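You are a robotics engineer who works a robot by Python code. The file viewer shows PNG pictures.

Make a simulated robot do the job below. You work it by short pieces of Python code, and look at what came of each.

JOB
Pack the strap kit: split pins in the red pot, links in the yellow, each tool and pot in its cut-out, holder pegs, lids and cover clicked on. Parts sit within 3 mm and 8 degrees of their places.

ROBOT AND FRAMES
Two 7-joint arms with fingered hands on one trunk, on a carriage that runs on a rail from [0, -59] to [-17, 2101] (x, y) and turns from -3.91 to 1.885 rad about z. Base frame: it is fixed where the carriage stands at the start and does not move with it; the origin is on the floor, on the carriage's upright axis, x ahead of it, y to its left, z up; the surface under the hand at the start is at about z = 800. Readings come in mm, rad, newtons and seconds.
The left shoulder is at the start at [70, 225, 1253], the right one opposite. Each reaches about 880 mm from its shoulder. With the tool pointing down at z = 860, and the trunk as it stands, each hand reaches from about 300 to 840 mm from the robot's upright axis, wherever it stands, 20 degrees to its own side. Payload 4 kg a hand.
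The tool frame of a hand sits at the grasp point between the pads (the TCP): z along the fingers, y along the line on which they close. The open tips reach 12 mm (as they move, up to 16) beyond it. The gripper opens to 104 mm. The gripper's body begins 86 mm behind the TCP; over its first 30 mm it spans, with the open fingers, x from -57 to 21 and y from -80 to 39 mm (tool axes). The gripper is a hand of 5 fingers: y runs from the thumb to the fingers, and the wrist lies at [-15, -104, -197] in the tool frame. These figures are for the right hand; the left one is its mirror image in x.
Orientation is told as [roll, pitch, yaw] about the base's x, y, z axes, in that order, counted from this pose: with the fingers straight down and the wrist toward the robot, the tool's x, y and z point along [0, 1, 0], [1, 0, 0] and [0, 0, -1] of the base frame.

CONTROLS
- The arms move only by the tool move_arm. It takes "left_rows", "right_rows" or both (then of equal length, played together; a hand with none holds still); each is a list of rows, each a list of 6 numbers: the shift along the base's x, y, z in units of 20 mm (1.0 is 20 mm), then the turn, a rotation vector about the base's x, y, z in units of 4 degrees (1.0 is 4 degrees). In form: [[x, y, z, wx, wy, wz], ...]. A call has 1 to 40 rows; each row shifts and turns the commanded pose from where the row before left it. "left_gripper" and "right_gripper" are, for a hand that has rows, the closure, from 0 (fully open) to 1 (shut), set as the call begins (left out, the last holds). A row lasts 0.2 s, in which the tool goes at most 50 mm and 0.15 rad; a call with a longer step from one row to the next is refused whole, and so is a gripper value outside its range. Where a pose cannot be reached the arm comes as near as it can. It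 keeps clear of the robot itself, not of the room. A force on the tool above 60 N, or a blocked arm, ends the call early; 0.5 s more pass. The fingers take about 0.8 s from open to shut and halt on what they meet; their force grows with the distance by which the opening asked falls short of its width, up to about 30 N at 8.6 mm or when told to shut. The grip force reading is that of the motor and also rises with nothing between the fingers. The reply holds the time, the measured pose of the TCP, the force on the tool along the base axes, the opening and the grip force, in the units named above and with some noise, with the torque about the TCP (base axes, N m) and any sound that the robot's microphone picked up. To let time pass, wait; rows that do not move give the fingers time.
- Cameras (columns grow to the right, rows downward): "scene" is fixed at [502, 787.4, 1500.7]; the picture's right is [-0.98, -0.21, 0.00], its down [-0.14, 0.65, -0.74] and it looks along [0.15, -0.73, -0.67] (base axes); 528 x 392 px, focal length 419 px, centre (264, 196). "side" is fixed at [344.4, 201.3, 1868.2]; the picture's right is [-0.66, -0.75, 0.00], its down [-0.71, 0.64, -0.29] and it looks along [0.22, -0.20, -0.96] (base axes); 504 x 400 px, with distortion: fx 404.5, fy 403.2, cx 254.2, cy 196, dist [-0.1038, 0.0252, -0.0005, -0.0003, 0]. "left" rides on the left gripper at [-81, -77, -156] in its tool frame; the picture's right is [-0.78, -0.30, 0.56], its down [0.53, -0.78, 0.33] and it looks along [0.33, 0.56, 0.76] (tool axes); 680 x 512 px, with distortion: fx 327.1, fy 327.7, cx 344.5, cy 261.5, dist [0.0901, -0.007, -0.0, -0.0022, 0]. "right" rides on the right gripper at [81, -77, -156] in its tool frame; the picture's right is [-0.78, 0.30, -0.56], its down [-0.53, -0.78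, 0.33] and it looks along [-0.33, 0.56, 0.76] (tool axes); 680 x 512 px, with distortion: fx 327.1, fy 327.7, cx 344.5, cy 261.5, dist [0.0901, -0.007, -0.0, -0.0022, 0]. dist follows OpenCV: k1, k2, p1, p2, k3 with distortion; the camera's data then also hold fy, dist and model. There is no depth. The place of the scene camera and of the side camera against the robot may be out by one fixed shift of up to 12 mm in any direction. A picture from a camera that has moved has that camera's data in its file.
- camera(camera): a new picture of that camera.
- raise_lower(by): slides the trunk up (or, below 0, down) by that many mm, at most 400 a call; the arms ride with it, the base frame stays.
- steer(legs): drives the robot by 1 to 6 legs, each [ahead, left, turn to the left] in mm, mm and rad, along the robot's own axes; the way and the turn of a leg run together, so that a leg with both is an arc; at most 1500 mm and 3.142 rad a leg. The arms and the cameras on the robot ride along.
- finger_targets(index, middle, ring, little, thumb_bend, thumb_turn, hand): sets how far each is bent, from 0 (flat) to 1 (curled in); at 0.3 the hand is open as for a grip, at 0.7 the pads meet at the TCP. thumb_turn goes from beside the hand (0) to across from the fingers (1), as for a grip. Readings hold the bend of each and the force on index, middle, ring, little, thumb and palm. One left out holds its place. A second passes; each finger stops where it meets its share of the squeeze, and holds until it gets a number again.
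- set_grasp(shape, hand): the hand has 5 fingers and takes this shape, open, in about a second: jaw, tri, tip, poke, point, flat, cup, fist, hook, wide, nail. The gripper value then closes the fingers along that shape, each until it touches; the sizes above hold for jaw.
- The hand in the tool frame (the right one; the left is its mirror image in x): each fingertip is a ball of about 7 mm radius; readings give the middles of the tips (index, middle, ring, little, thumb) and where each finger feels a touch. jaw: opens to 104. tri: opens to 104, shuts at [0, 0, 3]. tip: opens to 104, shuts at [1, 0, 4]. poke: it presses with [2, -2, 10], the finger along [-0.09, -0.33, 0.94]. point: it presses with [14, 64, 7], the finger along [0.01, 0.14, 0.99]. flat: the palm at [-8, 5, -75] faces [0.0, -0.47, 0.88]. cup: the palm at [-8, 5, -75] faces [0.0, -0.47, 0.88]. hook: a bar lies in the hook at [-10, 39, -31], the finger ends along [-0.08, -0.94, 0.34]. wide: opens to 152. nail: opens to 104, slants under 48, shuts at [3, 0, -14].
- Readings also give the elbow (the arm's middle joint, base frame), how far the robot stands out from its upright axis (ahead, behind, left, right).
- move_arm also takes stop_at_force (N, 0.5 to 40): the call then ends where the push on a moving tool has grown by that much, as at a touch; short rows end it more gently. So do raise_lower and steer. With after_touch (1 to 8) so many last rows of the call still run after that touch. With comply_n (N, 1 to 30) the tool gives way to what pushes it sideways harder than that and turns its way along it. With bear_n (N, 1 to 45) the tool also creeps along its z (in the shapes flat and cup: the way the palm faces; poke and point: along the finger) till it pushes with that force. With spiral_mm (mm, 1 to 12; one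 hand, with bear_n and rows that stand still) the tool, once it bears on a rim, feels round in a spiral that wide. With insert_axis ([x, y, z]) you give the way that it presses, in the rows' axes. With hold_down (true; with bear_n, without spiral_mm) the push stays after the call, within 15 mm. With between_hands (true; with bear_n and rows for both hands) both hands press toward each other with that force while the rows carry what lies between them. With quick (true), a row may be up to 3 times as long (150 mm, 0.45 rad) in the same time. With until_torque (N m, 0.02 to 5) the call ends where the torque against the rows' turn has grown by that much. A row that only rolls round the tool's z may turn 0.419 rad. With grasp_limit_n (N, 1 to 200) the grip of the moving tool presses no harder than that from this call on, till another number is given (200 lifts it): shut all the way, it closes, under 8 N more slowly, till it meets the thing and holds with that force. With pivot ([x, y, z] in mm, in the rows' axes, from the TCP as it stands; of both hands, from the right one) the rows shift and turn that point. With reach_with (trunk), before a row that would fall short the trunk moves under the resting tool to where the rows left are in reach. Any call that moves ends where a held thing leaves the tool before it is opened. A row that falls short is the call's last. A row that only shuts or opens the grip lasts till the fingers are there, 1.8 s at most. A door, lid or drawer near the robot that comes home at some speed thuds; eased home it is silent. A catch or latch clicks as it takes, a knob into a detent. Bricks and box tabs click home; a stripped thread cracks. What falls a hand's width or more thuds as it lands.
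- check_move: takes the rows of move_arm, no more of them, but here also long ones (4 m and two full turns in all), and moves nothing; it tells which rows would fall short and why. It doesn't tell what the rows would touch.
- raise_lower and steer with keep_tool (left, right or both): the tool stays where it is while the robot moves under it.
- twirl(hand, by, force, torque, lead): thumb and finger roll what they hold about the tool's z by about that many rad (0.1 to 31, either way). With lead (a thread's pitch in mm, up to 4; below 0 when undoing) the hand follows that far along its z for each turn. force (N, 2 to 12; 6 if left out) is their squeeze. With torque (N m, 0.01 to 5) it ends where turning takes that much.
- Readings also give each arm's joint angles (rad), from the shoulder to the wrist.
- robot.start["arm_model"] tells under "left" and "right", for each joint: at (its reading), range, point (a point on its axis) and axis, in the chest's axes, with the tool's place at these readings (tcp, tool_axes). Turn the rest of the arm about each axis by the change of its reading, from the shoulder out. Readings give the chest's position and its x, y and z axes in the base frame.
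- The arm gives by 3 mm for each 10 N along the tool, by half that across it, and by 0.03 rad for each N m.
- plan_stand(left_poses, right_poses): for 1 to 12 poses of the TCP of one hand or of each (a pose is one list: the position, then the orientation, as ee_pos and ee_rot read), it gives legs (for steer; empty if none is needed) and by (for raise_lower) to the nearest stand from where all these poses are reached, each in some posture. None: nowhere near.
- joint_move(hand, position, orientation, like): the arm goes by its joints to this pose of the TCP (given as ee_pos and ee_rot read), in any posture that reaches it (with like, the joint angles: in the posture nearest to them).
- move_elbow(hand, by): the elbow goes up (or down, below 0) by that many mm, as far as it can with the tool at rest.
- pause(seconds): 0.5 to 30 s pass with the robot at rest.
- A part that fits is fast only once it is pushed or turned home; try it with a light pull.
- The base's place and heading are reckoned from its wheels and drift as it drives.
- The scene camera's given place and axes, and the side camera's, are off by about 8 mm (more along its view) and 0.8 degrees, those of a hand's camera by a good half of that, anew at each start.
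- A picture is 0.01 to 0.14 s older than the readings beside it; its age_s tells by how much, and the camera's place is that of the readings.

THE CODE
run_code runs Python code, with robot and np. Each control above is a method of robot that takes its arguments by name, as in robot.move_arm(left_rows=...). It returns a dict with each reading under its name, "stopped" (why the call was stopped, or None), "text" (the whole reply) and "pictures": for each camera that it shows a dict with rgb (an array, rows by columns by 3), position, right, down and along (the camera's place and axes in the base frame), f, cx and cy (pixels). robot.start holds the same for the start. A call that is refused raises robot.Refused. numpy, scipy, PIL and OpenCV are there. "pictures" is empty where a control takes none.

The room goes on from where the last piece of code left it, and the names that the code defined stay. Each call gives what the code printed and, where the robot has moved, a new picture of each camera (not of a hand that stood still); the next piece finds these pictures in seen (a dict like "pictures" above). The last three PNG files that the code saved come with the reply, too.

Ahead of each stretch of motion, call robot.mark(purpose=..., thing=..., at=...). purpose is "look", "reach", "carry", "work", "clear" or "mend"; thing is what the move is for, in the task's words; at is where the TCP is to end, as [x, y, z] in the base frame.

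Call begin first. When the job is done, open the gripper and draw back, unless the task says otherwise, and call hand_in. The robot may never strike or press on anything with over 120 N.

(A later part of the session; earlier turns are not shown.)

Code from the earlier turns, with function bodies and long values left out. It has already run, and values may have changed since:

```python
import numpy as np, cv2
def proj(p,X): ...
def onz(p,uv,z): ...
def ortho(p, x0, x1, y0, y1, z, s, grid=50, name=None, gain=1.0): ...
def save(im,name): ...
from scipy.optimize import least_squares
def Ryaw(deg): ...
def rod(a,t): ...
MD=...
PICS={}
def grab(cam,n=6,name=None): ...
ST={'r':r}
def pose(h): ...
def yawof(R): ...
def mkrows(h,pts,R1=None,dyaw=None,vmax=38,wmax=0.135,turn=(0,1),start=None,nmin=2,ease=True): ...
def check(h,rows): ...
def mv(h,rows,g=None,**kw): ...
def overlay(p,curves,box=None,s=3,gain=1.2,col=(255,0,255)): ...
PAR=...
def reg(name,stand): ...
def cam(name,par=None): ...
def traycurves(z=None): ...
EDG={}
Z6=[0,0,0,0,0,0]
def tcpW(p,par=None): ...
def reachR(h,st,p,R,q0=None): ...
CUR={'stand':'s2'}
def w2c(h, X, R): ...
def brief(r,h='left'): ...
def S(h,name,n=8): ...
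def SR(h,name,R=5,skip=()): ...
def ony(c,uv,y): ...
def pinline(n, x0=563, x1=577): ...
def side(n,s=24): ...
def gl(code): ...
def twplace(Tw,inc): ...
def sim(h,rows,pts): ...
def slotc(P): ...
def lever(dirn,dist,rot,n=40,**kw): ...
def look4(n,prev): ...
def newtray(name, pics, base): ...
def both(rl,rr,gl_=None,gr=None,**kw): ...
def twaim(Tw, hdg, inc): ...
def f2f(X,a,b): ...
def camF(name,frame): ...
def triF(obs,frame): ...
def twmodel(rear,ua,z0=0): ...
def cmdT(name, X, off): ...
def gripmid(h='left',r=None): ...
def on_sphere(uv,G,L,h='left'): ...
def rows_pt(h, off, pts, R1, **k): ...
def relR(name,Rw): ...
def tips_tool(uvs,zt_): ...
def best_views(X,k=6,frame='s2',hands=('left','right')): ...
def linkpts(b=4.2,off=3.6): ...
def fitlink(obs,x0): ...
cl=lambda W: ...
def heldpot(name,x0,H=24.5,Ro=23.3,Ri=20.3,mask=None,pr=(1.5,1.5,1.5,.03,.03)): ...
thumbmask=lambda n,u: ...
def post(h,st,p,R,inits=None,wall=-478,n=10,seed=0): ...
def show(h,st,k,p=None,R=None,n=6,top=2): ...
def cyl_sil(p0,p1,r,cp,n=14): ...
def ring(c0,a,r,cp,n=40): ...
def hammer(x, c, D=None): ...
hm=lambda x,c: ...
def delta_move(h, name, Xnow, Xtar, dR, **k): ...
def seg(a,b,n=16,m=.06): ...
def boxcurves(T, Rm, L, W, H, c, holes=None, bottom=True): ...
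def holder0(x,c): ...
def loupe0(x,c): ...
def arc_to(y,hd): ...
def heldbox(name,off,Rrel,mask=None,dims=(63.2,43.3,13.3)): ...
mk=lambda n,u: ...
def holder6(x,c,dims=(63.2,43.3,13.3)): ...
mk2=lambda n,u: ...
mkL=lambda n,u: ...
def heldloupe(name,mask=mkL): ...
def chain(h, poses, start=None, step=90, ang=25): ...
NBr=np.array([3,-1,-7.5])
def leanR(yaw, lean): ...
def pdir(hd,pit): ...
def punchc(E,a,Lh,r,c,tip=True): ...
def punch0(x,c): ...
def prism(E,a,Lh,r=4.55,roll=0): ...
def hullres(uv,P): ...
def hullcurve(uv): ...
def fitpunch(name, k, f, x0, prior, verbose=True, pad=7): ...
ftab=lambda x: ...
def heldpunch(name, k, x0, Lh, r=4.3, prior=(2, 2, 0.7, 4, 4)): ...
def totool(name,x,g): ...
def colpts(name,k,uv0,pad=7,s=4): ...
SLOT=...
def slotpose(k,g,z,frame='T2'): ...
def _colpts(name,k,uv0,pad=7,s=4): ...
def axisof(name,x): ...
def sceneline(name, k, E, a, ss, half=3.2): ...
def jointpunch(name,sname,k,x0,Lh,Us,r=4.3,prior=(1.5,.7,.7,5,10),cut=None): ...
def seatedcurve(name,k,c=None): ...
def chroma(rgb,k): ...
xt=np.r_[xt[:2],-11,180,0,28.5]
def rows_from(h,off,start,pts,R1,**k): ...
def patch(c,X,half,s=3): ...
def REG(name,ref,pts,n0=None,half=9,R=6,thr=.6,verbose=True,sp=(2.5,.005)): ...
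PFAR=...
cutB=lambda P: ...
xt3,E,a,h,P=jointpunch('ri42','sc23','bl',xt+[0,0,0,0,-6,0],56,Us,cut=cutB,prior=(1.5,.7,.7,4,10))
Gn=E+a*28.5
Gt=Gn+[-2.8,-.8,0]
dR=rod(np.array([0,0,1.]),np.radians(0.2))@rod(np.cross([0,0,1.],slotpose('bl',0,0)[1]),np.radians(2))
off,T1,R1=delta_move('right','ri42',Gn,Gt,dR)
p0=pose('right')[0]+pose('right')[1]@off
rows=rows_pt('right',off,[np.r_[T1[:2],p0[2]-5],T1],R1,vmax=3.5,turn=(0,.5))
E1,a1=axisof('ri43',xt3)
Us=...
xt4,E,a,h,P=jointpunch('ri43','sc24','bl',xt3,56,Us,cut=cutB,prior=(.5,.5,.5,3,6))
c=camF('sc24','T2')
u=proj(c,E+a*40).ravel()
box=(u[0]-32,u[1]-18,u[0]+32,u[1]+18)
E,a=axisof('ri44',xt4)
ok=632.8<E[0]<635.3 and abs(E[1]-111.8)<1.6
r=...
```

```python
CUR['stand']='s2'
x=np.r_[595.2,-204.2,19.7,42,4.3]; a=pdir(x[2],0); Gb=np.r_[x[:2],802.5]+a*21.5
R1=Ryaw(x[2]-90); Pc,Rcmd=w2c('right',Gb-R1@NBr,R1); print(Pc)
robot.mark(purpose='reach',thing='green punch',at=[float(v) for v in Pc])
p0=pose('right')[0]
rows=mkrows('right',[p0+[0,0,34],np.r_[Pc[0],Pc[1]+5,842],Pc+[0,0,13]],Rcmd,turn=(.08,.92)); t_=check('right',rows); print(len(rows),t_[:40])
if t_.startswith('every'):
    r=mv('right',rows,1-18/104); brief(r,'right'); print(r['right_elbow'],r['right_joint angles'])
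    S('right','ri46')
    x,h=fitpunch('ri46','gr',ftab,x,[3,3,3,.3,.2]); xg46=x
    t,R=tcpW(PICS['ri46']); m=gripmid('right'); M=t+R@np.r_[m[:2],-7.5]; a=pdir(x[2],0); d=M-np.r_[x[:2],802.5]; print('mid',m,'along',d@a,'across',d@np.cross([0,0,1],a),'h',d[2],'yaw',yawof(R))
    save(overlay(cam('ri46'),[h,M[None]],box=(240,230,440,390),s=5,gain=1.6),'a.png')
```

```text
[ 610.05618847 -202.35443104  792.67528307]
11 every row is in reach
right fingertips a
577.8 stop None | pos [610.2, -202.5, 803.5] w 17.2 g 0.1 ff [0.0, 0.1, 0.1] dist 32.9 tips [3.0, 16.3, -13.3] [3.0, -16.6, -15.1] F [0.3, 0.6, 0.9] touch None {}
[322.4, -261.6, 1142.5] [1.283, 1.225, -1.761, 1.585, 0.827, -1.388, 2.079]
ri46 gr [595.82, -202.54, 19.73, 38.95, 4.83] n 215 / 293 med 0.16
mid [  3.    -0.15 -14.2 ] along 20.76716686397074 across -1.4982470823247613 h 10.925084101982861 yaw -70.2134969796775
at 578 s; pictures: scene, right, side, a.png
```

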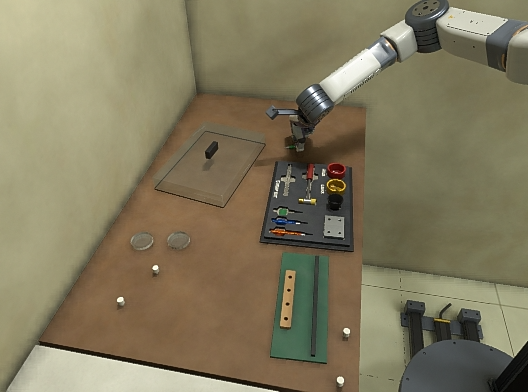

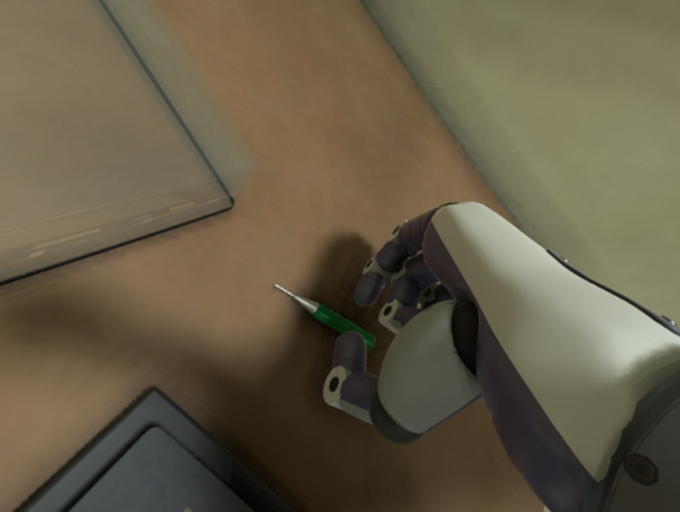

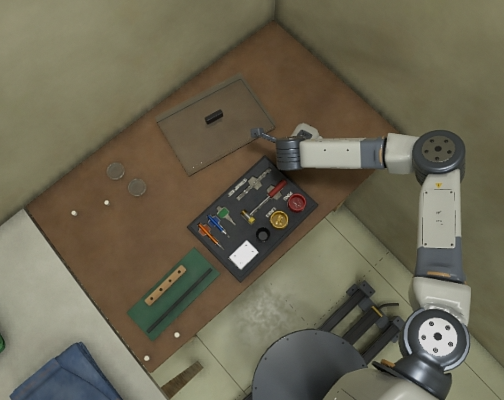

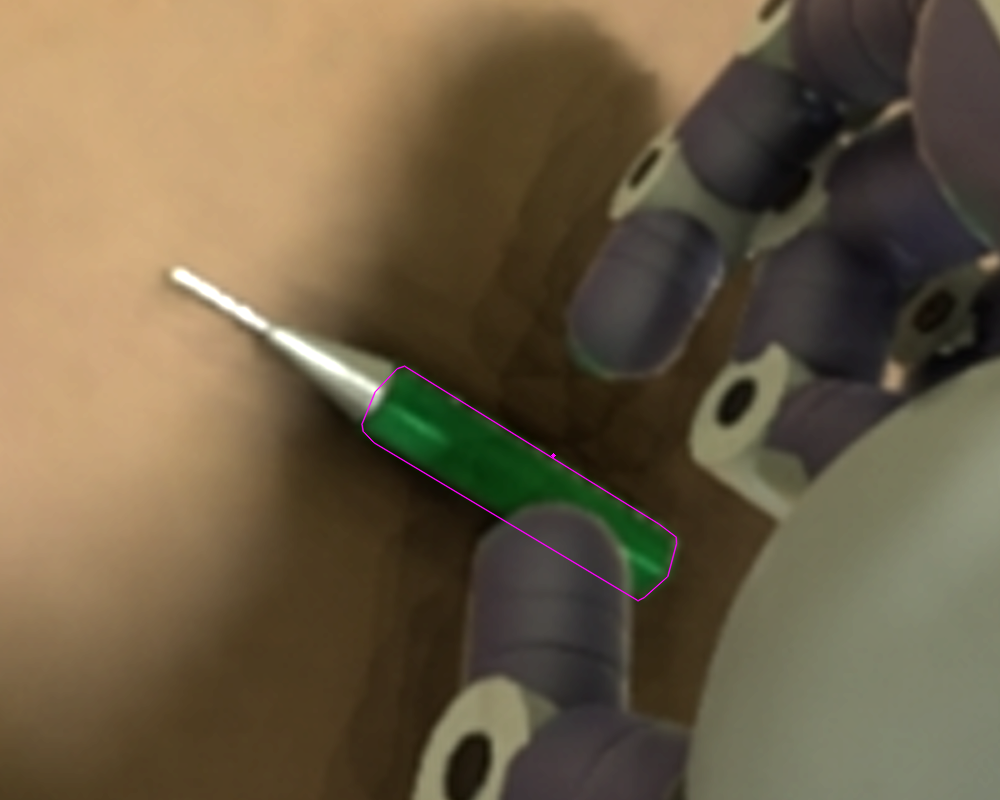

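```python
n=np.cross([0,0,1],a); dv=a*0.2+n*1.2
rows=[list(np.r_[(dv*.7+[0,0,-3])/20,0,0,0]),list(np.r_[(dv*.3+[0,0,-3])/20,0,0,0])]
r=mv('right',rows+[[0,0,-.15,0,0,0],Z6,Z6],bear_n=3); brief(r,'right')
r=mv('right',[Z6]*4,1.0,grasp_limit_n=6,bear_n=3); brief(r,'right')
S('right','ri47')
xg47,h=fitpunch('ri47','gr',ftab,np.r_[xg46[:3],39.5,4.6],[3,3,3,.3,.1])
xt=totool('ri47',xg47,21); print(xt.round(1))
save(overlay(cam('ri47'),[h],box=(240,230,440,390),s=5,gain=1.6),'a.png')
```

```text
579.0 stop None | pos [610.6, -199.9, 793.8] w 17.8 g 0.0 ff [2.1, 0.1, 0.8] dist 32.9 tips [3.0, 16.3, -13.3] [3.0, -16.6, -15.1] F [-0.19, -0.7, 2.6] touch [[5.6, 11.4, -7.3], None, None, None, [3.1, -17.0, -6.6]] {}
580.4 stop None | pos [610.6, -199.9, 793.3] w 5.9 g 4.0 ff [5.1, 0.0, 3.8] dist 21.0 tips [4.3, 7.4, -14.4] [2.4, -13.5, -15.5] F [0.36, -0.83, 3.35] touch [[4.3, 4.2, -10.6], None, None, None, [3.4, -6.3, -11.6]] {}
Traceback (most recent call last):
  File "code314", line 6, in <module>
    xg47,h=fitpunch('ri47','gr',ftab,np.r_[xg46[:3],39.5,4.6],[3,3,3,.3,.1])
           ~~~~~~~~^^^^^^^^^^^^^^^^^^^^^^^^^^^^^^^^^^^^^^^^^^^^^^^^^^^^^^^^^
  File "code293", line 24, in fitpunch
    s=least_squares(lambda x:np.r_[hullres(proj(c,prism(*f(x))),P[use])*.6,(x-x0)/prior*.5],x,loss='cauchy',f_scale=fs*.6); x=s.x
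  File "code293", line 24, in <lambda>
    s=least_squares(lambda x:np.r_[hullres(proj(c,prism(*f(x))),P[use])*.6,(x-x0)/prior*.5],x,loss='cauchy',f_scale=fs*.6); x=s.x
                                   ~~~~~~~^^^^^^^^^^^^^^^^^^^^^^^^^^^^^
  File "code293", line 11, in hullres
    h=ConvexHull(uv); return (P@h.equations[:,:2].T+h.equations[:,2]).max(1)
scipy.spatial._qhull.QhullError: QH6421 qhull internal error (qh_maxsimplex): qh.MAXwidth required for qh_maxsimplex.  Used to estimate determinate

While executing:  | qhull i Qt
Options selected for Qhull 2020.2.r 2020/08/31:
  run-id 1443550528  incidence  Qtriangulate  _pre-merge  _zero-centrum
  _max-width  0  Error-roundoff 8.6e-12  _one-merge 4.3e-11
  _near-inside 2.1e-10  Visible-distance 1.7e-11  U-max-coplanar 1.7e-11
  Width-outside 3.4e-11  _wide-facet 1e-10  _maxoutside 5.1e-11

A Qhull internal error has occurred.  Please send the input and output to
qhull_bug@qhull.org. If you can duplicate the error with logging ('T4z'), please
include the log file.
at 580 s; pictures: scene, right, side
```

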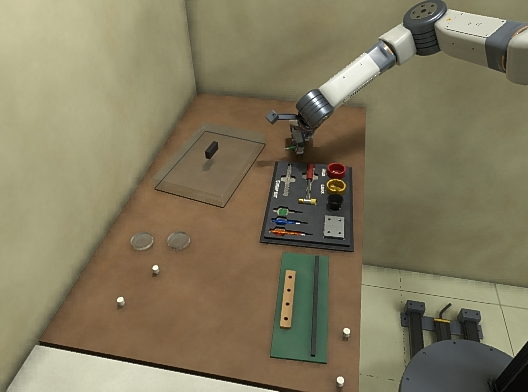

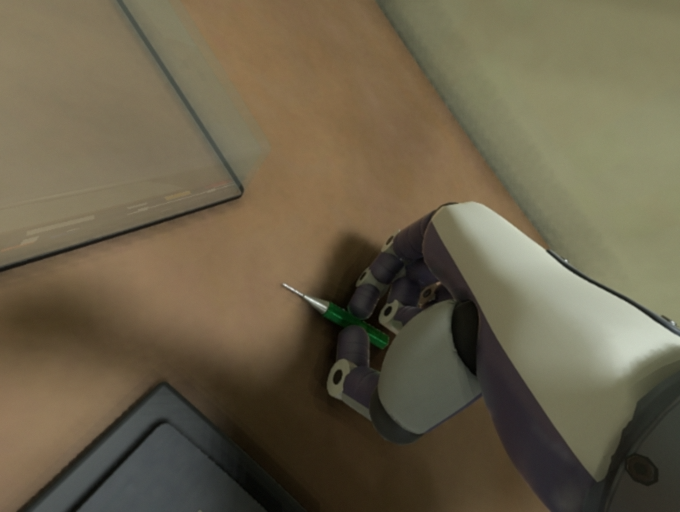

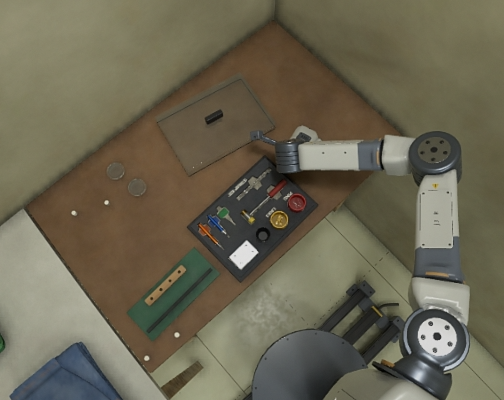

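```python
c=cam('ri47'); save(overlay(c,[],box=(270,260,410,380),s=7,gain=2.0),'a.png')
def tippix(name,u0,box=7):
    # bright thin pin: end point and direction
    c=cam(name); G=c['rgb'].astype(float).min(2); return G
Tp=onz(c,(283.0,284.5),806.5); Rr=onz(c,(386.5,342.5),806.5); a=(Tp-Rr)/np.linalg.norm(Tp-Rr); print(Tp,Rr,np.linalg.norm(Tp-Rr),np.degrees(np.arctan2(a[1],a[0])))
t,R=tcpW(PICS['ri47']); print((Tp-t)@R,(Rr-t)@R)
xt=np.array([3,-2.5,-11,0,0,21.])
Gt,at=slotpose('gr',21,832,'s2')
R1=Ryaw(np.degrees(np.arctan2(at[1],at[0]))%360-90); print(yawof(R1))
off=xt[:3]; Pc,Rcmd=w2c('right',Gt-R1@off,R1); T1=Pc+Rcmd@off
pp,Rs=pose('right'); p0=pp+Rs@off+[0,0,16]
dy=(yawof(Rcmd)-yawof(Rs))%360; print(dy)
rows=[[0,0,.4,0,0,0]]*2+rows_from('right',off,(pp+[0,0,16],Rs),[p0+[0,8,36],np.r_[T1[0],T1[1]-10,856],T1],Rcmd,dyaw=dy,turn=(.04,.96),vmax=32,wmax=.14)
t_=check('right',rows); print(len(rows),t_[:200]); print(sim('right',rows,[off])[:,0].round().tolist())
```

```text
[ 656.19866757 -175.64405182  806.5       ] [ 593.68545924 -201.05151873  806.5       ] 67.47918635766078 22.118475977712823
[ 47.10489619  -4.75907248 -11.98034662] [-20.31819457  -2.00824732 -11.9999754 ]
93.3998862929844
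163.80892485266577
25 every row is in reach
right fingertips at the last pose, as now bent (base frame): [[605.0, 89.0, 831.0], [619.0, 79.0, 865.0], [635.0, 77.0, 872.0], [646.0, 76.0, 879.0], [608.0, 69.0, 832.0]]
[[613.0, -196.0, 812.0], [613.0, -196.0, 820.0], [613.0, -194.0, 833.0], [613.0, -188.0, 844.0], [612.0, -176.0, 850.0], [612.0, -163.0, 854.0], [612.0, -149.0, 855.0], [612.0, -136.0, 856.0], [611.0, -122.0, 856.0], [611.0, -108.0, 856.0], [611.0, -95.0, 856.0], [610.0, -81.0, 856.0], [610.0, -68.0, 856.0], [610.0, -54.0, 856.0], [610.0, -40.0, 856.0], [609.0, -27.0, 856.0], [609.0, -13.0, 856.0], [609.0, 1.0, 856.0], [609.0, 14.0, 856.0], [608.0, 28.0, 856.0], [608.0, 42.0, 854.0], [608.0, 55.0, 852.0], [607.0, 68.0, 848.0], [607.0, 75.0, 839.0], [607.0, 79.0, 829.0]]
at 580 s; pictures: scene, side, a.png
```

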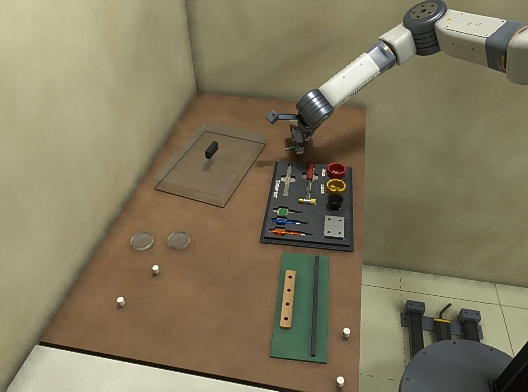

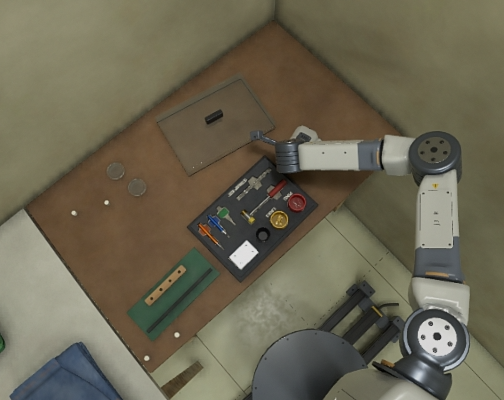

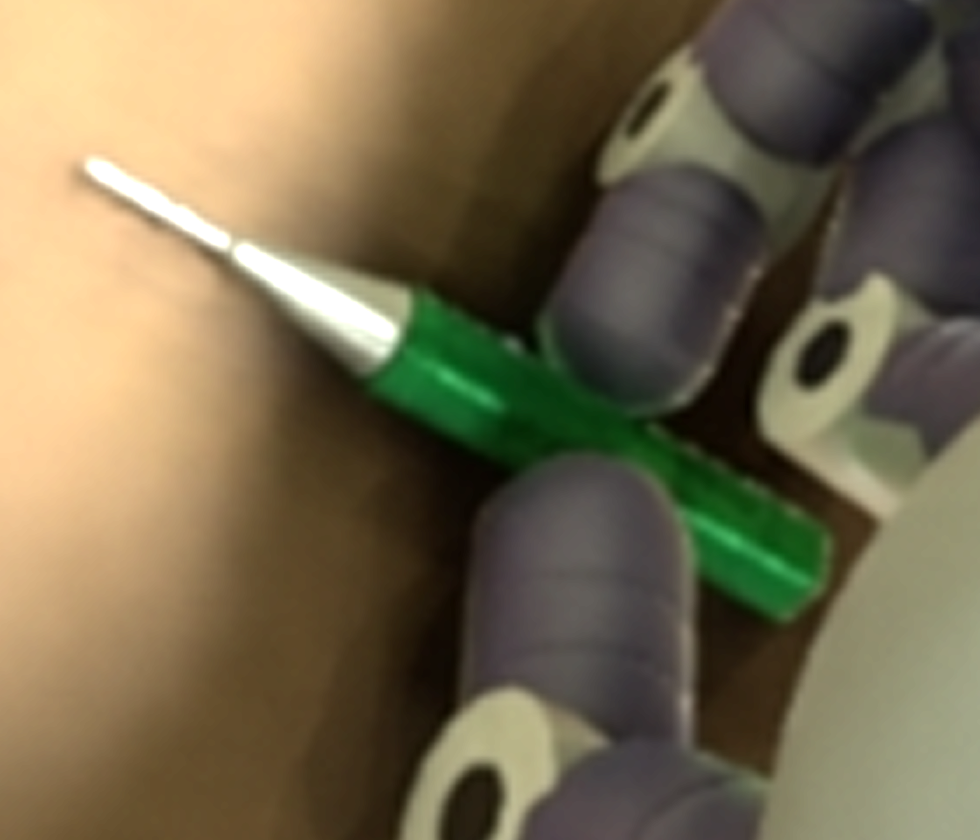

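```python
xt=np.array([3,-3,-11,-2,0,21.3])
R1=Ryaw(91.6); off=xt[:3]; Pc,Rcmd=w2c('right',Gt-R1@off,R1); T1=Pc+Rcmd@off
dy=(yawof(Rcmd)-yawof(Rs))%360
rows=[[0,0,.4,0,0,0]]*2+rows_from('right',off,(pp+[0,0,16],Rs),[p0+[0,8,36],np.r_[T1[0],T1[1]-10,856],T1],Rcmd,dyaw=dy,turn=(.04,.96),vmax=32,wmax=.14)
robot.mark(purpose='carry',thing='green punch',at=[float(Pc[0]),float(Pc[1]),808.])
t_=check('right',rows); print(len(rows),t_[:40])
if t_.startswith('every'):
    r=mv('right',rows); brief(r,'right'); print(r['right_elbow'],r['right_joint angles'],r['chest position'])
    CUR['stand']='T2'; SR('right','ri48',skip=('ye','re','tw','ha','lo')); grab('scene',16,'sc25'); reg('sc25','s2')
    E1,a1=axisof('ri48',xt)
    save(overlay(cam('ri48'),traycurves()+[np.array([E1,E1+a1*66])],box=(220,200,440,390),s=4.5,gain=1.8),'a.png')
    c=camF('sc25','T2'); u=proj(c,E1+a1*33).ravel(); box=(u[0]-32,u[1]-18,u[0]+32,u[1]+18); save(overlay(c,[np.array([E1,E1+a1*66])]+traycurves(),box=box,s=15,gain=1.7),'b.png')
```

```text
25 every row is in reach
right fingertips a
585.8 stop None | pos [609.2, 81.9, 814.5] w 3.2 g 6.0 ff [5.0, 0.1, 5.1] dist 17.6 tips [4.5, 5.4, -14.1] [2.4, -12.1, -14.6] F [-0.2, 0.2, -0.2] touch [[0.1, 0.7, -9.2], None, None, None, [2.7, -6.1, -12.9]] {}
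[384.1, -194.7, 1125.4] [1.276, 0.951, -1.653, 1.367, 2.105, -0.911, -1.23] [-2.0, 212.1, 1188.4]
ri48 coarse [16.8 -2.   1.5] 137
ri48 coarse [16.2  0.5  0. ] 137
ri48 [ 1.9132e+00 -1.7180e+00 -8.9820e-01  1.5300e-02  1.8000e-03  1.9000e-03]
at 586 s; pictures: scene, right, side, a.png, b.png
```

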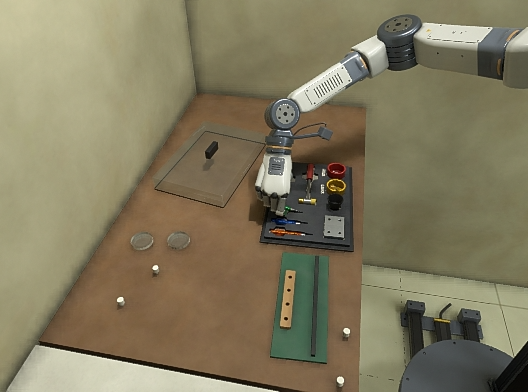

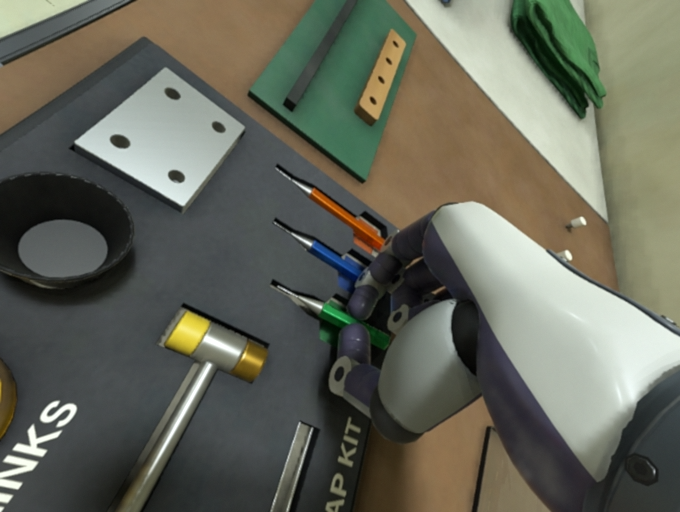

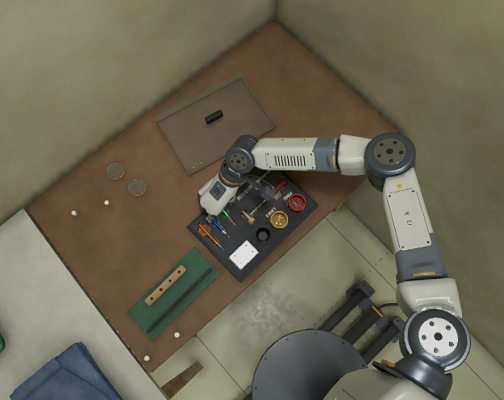

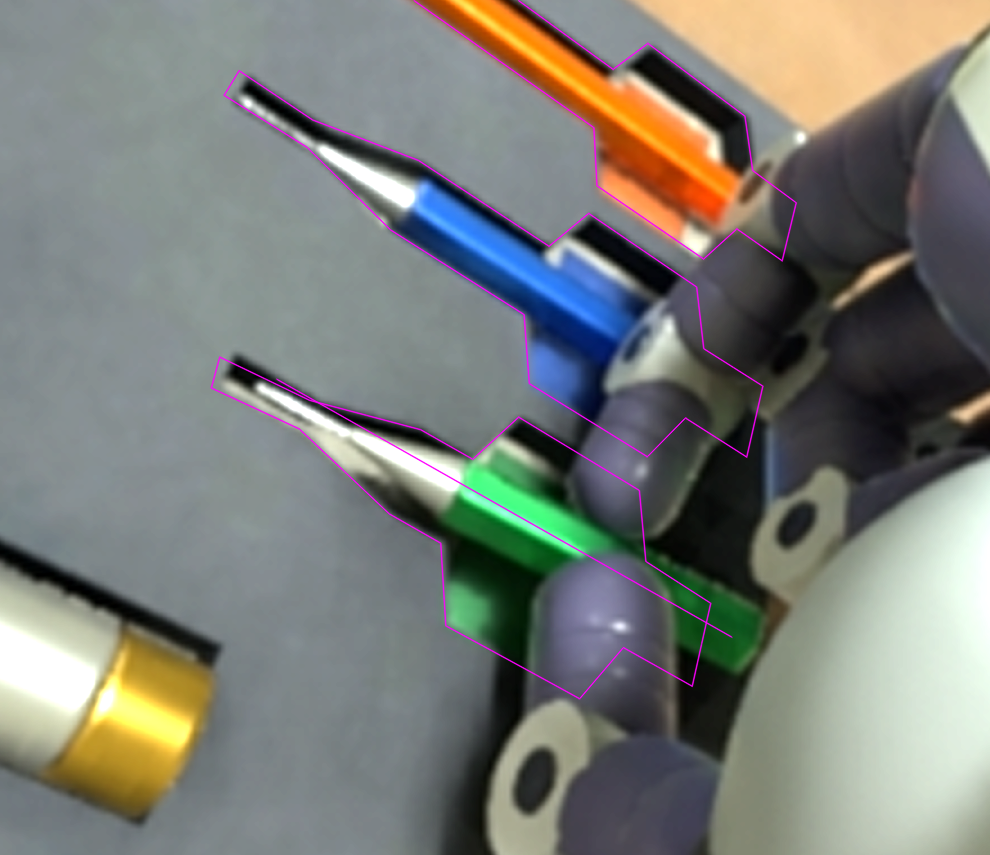

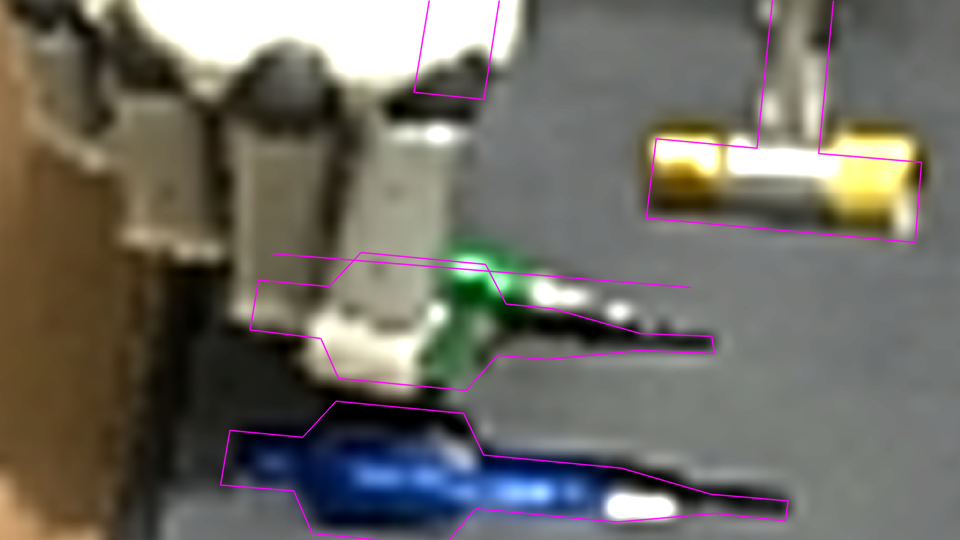

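```python
save(overlay(cam('ri48'),[],box=(260,260,400,370),s=7,gain=1.5),'a.png')
def greenfit(name,sname,x0,pts,Us,prior=(1,1,.7,4,15)):
    c=cam(name); cs=camF(sname,'T2'); g=x0[5]
    def res(x):
        E,a=axisof(name,np.r_[x[:5],g]); u0=proj(cs,E).ravel(); u1=proj(cs,E+a*60).ravel(); n=np.array([u0[1]-u1[1],u1[0]-u0[0]]); n/=np.linalg.norm(n)
        return np.r_[np.concatenate([(proj(c,E+a*s_).ravel()-uv)*w for s_,uv,w in pts]),((Us-u0)@n-x[5])*3,(x[:5]-x0[:5])/prior*.5,x[5]/.4*.5]
    s=least_squares(res,np.r_[x0[:5],0]); x=s.x; E,a=axisof(name,np.r_[x[:5],g])
    print(x.round(2),'rear',E.round(1),'grip',(E+a*g).round(1),'tip',(E+a*66).round(1),'heading',(np.degrees(np.arctan2(a[1],a[0]))%360).round(1),'pitch',np.degrees(np.arcsin(a[2])).round(1),s.fun.round(1))
    return np.r_[x[:5],g],E,a
bx=np.array(box[:2]); Us=bx+np.array([[475,272],[505,281],[545,292],[575,299],[620,312],[665,327]])/15
pts=[(66,np.array([277.0,285.7]),1.5),(41.5,np.array([321.0,308.5]),.7),(0,np.array([384.8,341.3]),.7)]
xg,E,a=greenfit('ri48','sc25',xt,pts,Us)
print(slotpose('gr',21.3,821),slotpose('gr',66,814))
```

```text
[  3.32  -3.21 -11.11   0.97  10.88  -0.39] rear [636.6  73.7 831.9] grip [615.6  74.  828. ] tip [571.7  74.5 819.8] heading 179.4 pitch -10.6 [ 0.2  0.2 -1.2 -0.8  0.8  0.5 -0.4 -0.2 -0.1 -0.2  0.   0.7  0.2 -0.1
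 -0.1  0.4  0.4 -0.5]
(array([614.51230216,  76.24620397, 821.        ]), array([-0.99946744, -0.03263186,  0.        ])) (array([569.83610764,  74.78755969, 814.        ]), array([-0.99946744, -0.03263186,  0.        ]))
at 586 s; pictures: a.png
```

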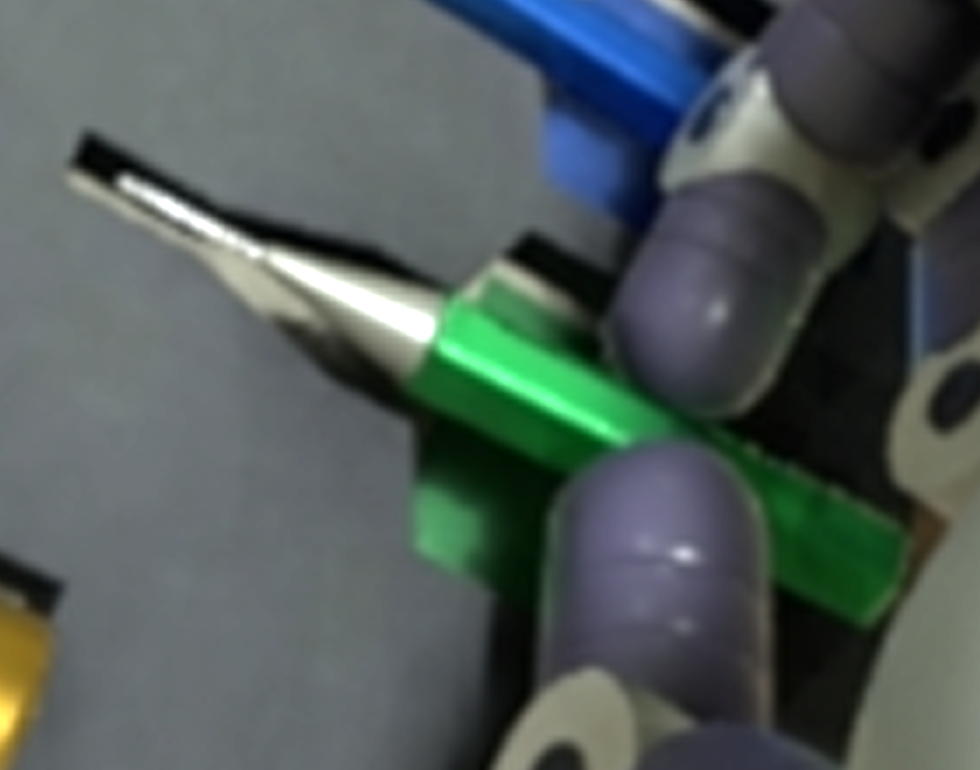

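```python
Gn=E+a*21.3; Gt,at=slotpose('gr',21.5,819.0); Gt[1]-=.2
dR=rod(np.array([0,0,1.]),np.radians(2.2))@rod(np.cross([0,0,1.],at),np.radians(-4)); print((dR@a).round(3))
off,T1,R1=delta_move('right','ri48',Gn,Gt,dR); p0=pose('right')[0]+pose('right')[1]@off
rows=rows_pt('right',off,[np.r_[T1[:2],p0[2]-3.5],T1],R1,vmax=2.5,turn=(0,.55))
r=mv('right',rows,stop_at_force=1.5); brief(r,'right')
SR('right','ri49',skip=('ye','re','tw','ha','lo')); grab('scene',16,'sc26'); reg('sc26','s2')
E,a=axisof('ri49',xg); print(E.round(1),(E+a*21.3).round(1),(E+a*66).round(1))
save(overlay(cam('ri49'),traycurves()+[np.array([E,E+a*66])],box=(260,260,400,370),s=7,gain=1.6),'a.png')
c=camF('sc26','T2'); save(overlay(c,[np.array([E,E+a*66])]+traycurves(),box=box,s=15,gain=1.7),'b.png')
```

```text
[-0.993 -0.027 -0.115]
587.6 stop stopped in row 6 (right hand): the force on the tool changed by as much as was asked; the commanded pose now lies on the row's line, as far along as the tool got | pos [607.7, 85.8, 808.7] w 3.2 g 6.2 ff [5.7, 0.1, 5.3] dist 17.6 tips [4.5, 5.4, -14.1] [2.4, -12.1, -14.6] F [0.5, 0.3, -0.2] touch [[0.6, 0.4, -8.8], None, None, None, [1.9, -6.0, -11.9]] {}
ri49 coarse [15.2 -3.   1. ] 116
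ri49 coarse [15.  -0.5 -0.5] 118
ri49 [ 2.3606e+00 -1.0573e+00 -1.3322e+00  1.5500e-02  1.5000e-03 -8.0000e-04]
[636.9  78.2 823.7] [615.7  77.8 821.2] [571.4  76.8 815.8]
at 588 s; pictures: scene, right, side, a.png, b.png
```

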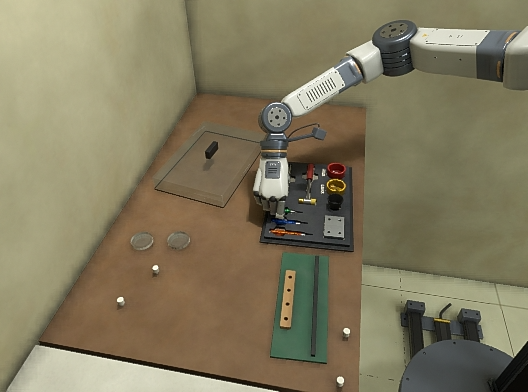

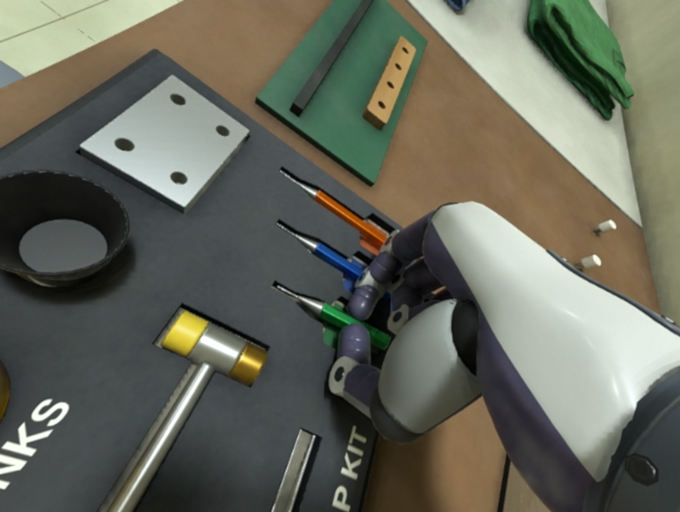

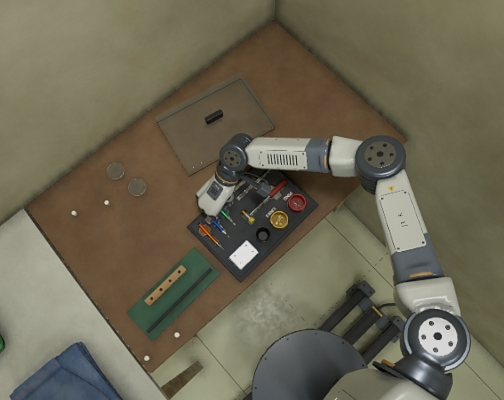

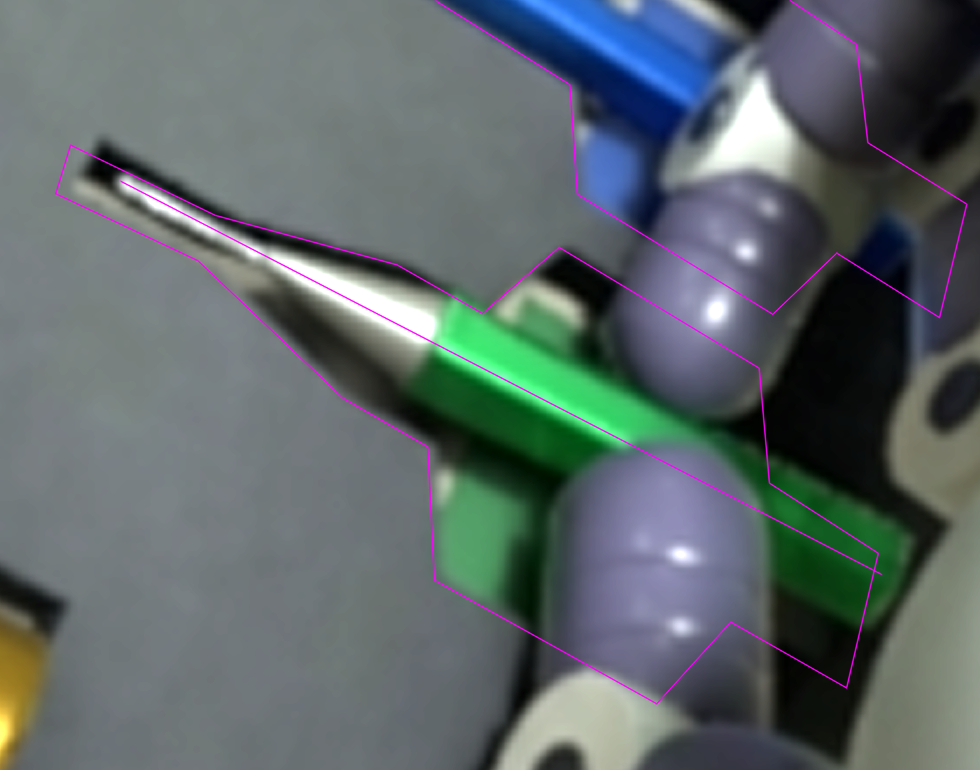

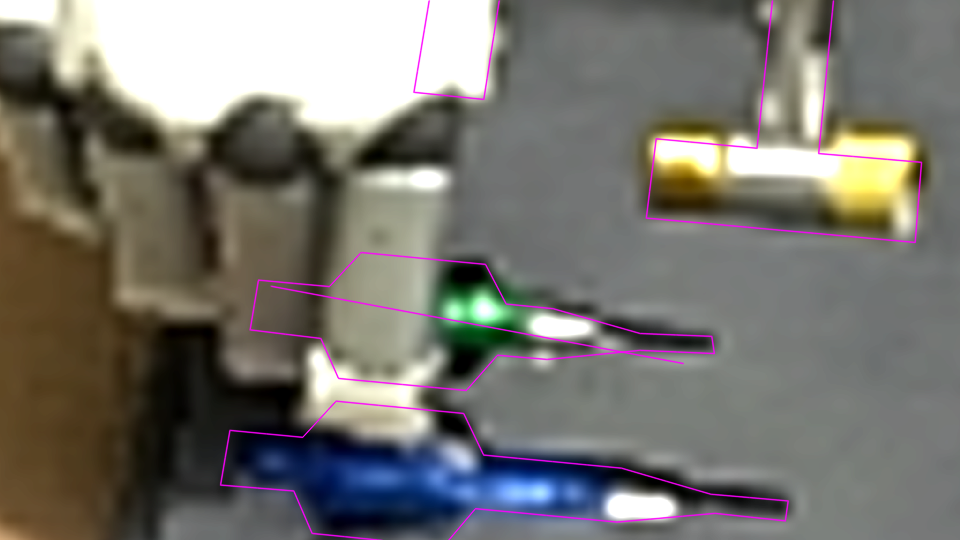

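```python
r=mv('right',[[-1.0/20,-.8/20,.4/20,0,0,0],[-.4/20,-.4/20,0,0,0,0]]); brief(r,'right')
SR('right','ri50',skip=('ye','re','tw','ha','lo'))
E,a=axisof('ri50',xg); print(E.round(1),(E+a*21.3).round(1),(E+a*66).round(1))
save(overlay(cam('ri50'),[],box=(260,260,400,370),s=7,gain=1.6),'a.png')
if 633.8<E[0]<636.4 and abs(E[1]-77)<1.6:
    robot.mark(purpose='clear',thing='green punch',at=[607,84,850])
    r=mv('right',[Z6,Z6],1-15/104); brief(r,'right'); SR('right','ri51',skip=('ye','re','tw','ha','lo'))
    save(overlay(cam('ri51'),[seatedcurve('ri51','gr')],box=(260,260,400,370),s=7,gain=1.8),'b.png')
```

```text
588.1 stop None | pos [605.3, 83.2, 807.4] w 3.2 g 5.7 ff [5.1, 0.1, 5.1] dist 17.6 tips [4.5, 5.4, -14.1] [2.4, -12.1, -14.6] F [-0.1, 0.1, 0.5] touch [[0.3, 1.1, -8.8], None, None, None, [1.8, -5.7, -11.8]] {}
ri50 coarse [15.9 -3.   1.5] 123
ri50 coarse [16.8  0.5  0. ] 124
ri50 [ 3.2534e+00 -1.3070e+00 -1.2694e+00  1.5900e-02  7.0000e-04 -6.0000e-04]
[635.9  77.  823.2] [614.7  76.6 820.7] [570.4  75.6 815.3]
589.3 stop None | pos [606.5, 83.4, 808.3] w 13.2 g 0.0 ff [0.6, 0.2, 0.0] dist 27.2 tips [3.3, 11.9, -13.8] [2.0, -15.2, -15.1] F [-0.12, -0.22, 0.37] touch [[4.8, 15.9, -7.5], None, None, None, None] {}
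ri51 coarse [18.7 -2.   2. ] 124
ri51 coarse [19.2  0.  -0.5] 124
ri51 [ 2.0328e+00 -1.7848e+00 -1.4600e+00  1.5900e-02  9.0000e-04 -8.0000e-04]
at 589 s; pictures: scene, right, side, a.png, b.png
```

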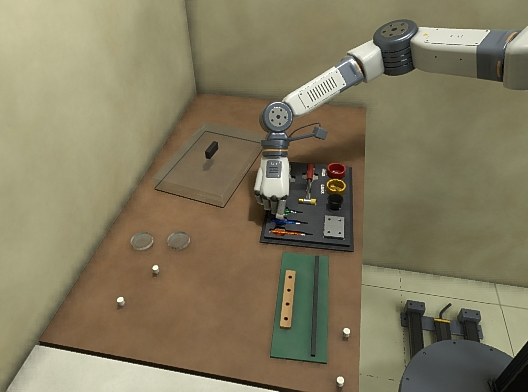

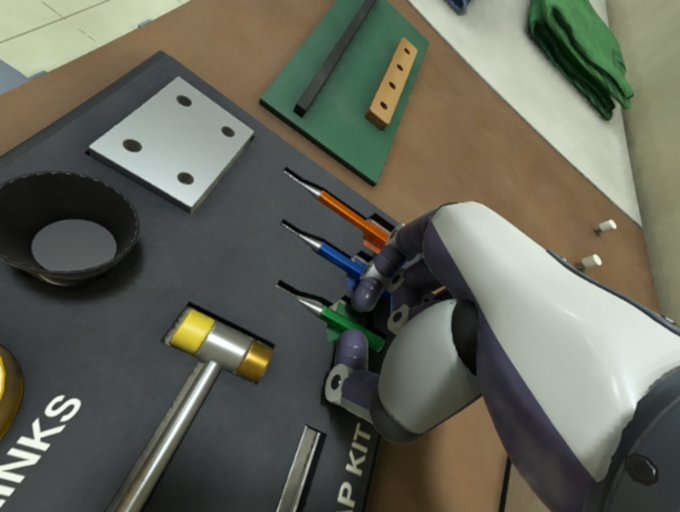

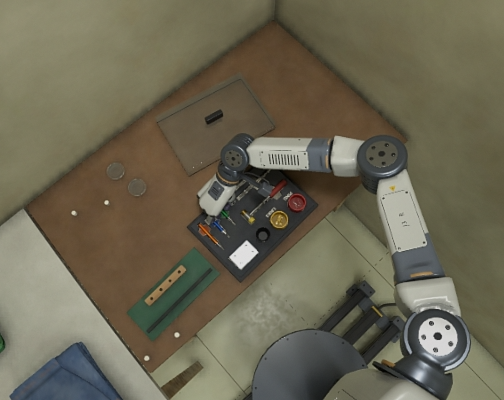

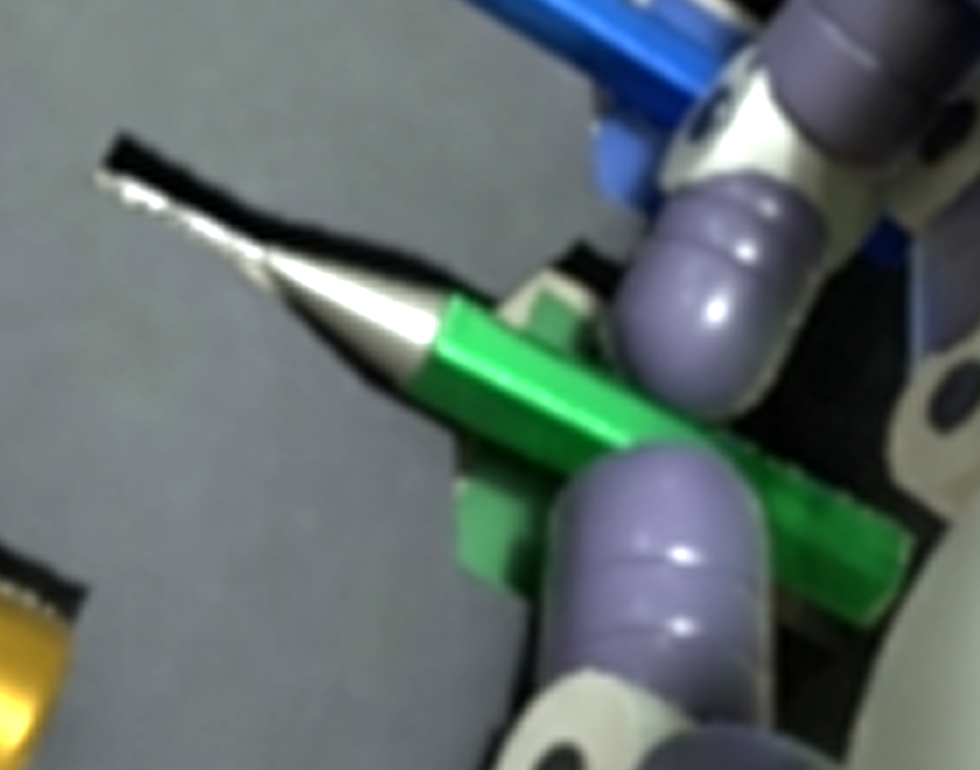

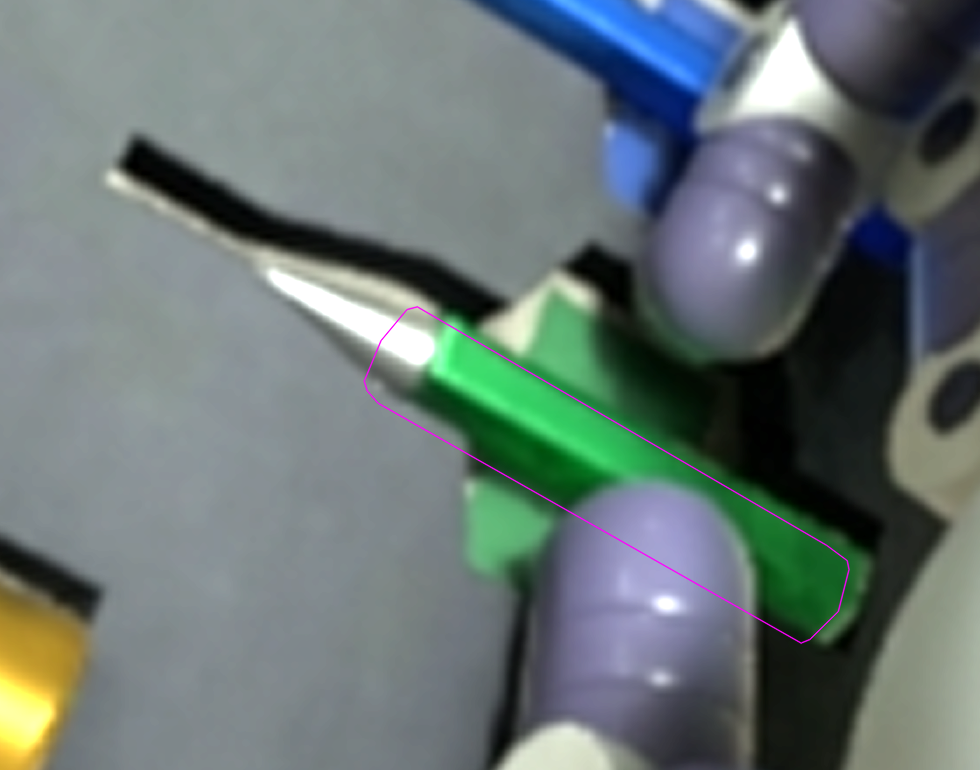

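```python
TG={'p1':((442,372,817),range(-90,121,30)),'p2':((445,455,817),range(-90,121,30)),'p3':((838,303,817),range(-30,61,15)),'p4':((878,392,817),range(-30,61,15)),
'l1':((826,212,812),range(-30,61,15)),'l2':((900,228,812),range(-30,61,15)),'hold':((483,117,836),(-80,-60,-45,45,60,80)),'ye':((488,-15,840),(-15,3,20)),'re':((488,-81,840),(-15,3,20)),'cov':((853,-88,855),(-10,)),'covp':((545,25,860),(3,))}
def stand_eval(h,st,keys=None):
    out={}
    q0_=np.array(ST['r'][h+'_joint angles'])
    for k,(p,ys) in TG.items():
        if keys and k not in keys: continue
        best=(-9,0)
        for y in ys:
            for qi in (QI[h]):
                m=reachR(h,st,np.array(p,float),Ryaw(y),qi)[0]
                if m>best[0]: best=(round(float(m),2),y)
        out[k]=best
    return out
QI={'right':[np.array([0.033,0.96,-0.372,2.0,0.407,-1.2,0.5]),np.array([1.27,1.1,-1.7,1.4,1.5,-1.0,0])],'left':[np.array(ST['r']['left_joint angles']),np.array([0.03,0.96,-0.372,2.0,-0.4,1.2,0.5])]}
print(MD['left']['at'],MD['right']['at'])
import time as _t; t0=_t.time()
print(stand_eval('right',(250,.6,1188)),_t.time()-t0)
print(best_views(np.array([860,220,805.]),k=6))
```

```text
[ 0.48834  0.70319 -0.15045  2.36841  0.71122 -1.94377  0.62204] [ 0.66078  0.52116 -0.19548  2.17276  0.57317 -2.00818  0.48311]
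{'p1': (0.59, 120), 'p2': (0.78, 120), 'p3': (0.5, 15), 'p4': (-0.23, 15), 'l1': (0.7, 0), 'l2': (0.08, 0), 'hold': (0.35, 80), 'ye': (0.22, 20), 're': (0.31, 20), 'cov': (0.46, -10), 'covp': (0.21, 3)} 3.337841749191284
[(284, 'le43', [390.0, 348.0], [626.0, 337.0, 915.0]), (284, 'le44', [390.0, 348.0], [626.0, 337.0, 915.0]), (284, 'le45', [387.0, 349.0], [625.0, 337.0, 912.0]), (284, 'le46', [387.0, 349.0], [625.0, 337.0, 912.0]), (286, 'le27', [373.0, 352.0], [639.0, 337.0, 944.0]), (288, 'le42', [398.0, 344.0], [625.0, 339.0, 923.0])]
at 589 s; pictures: none, as the robot has not moved
```

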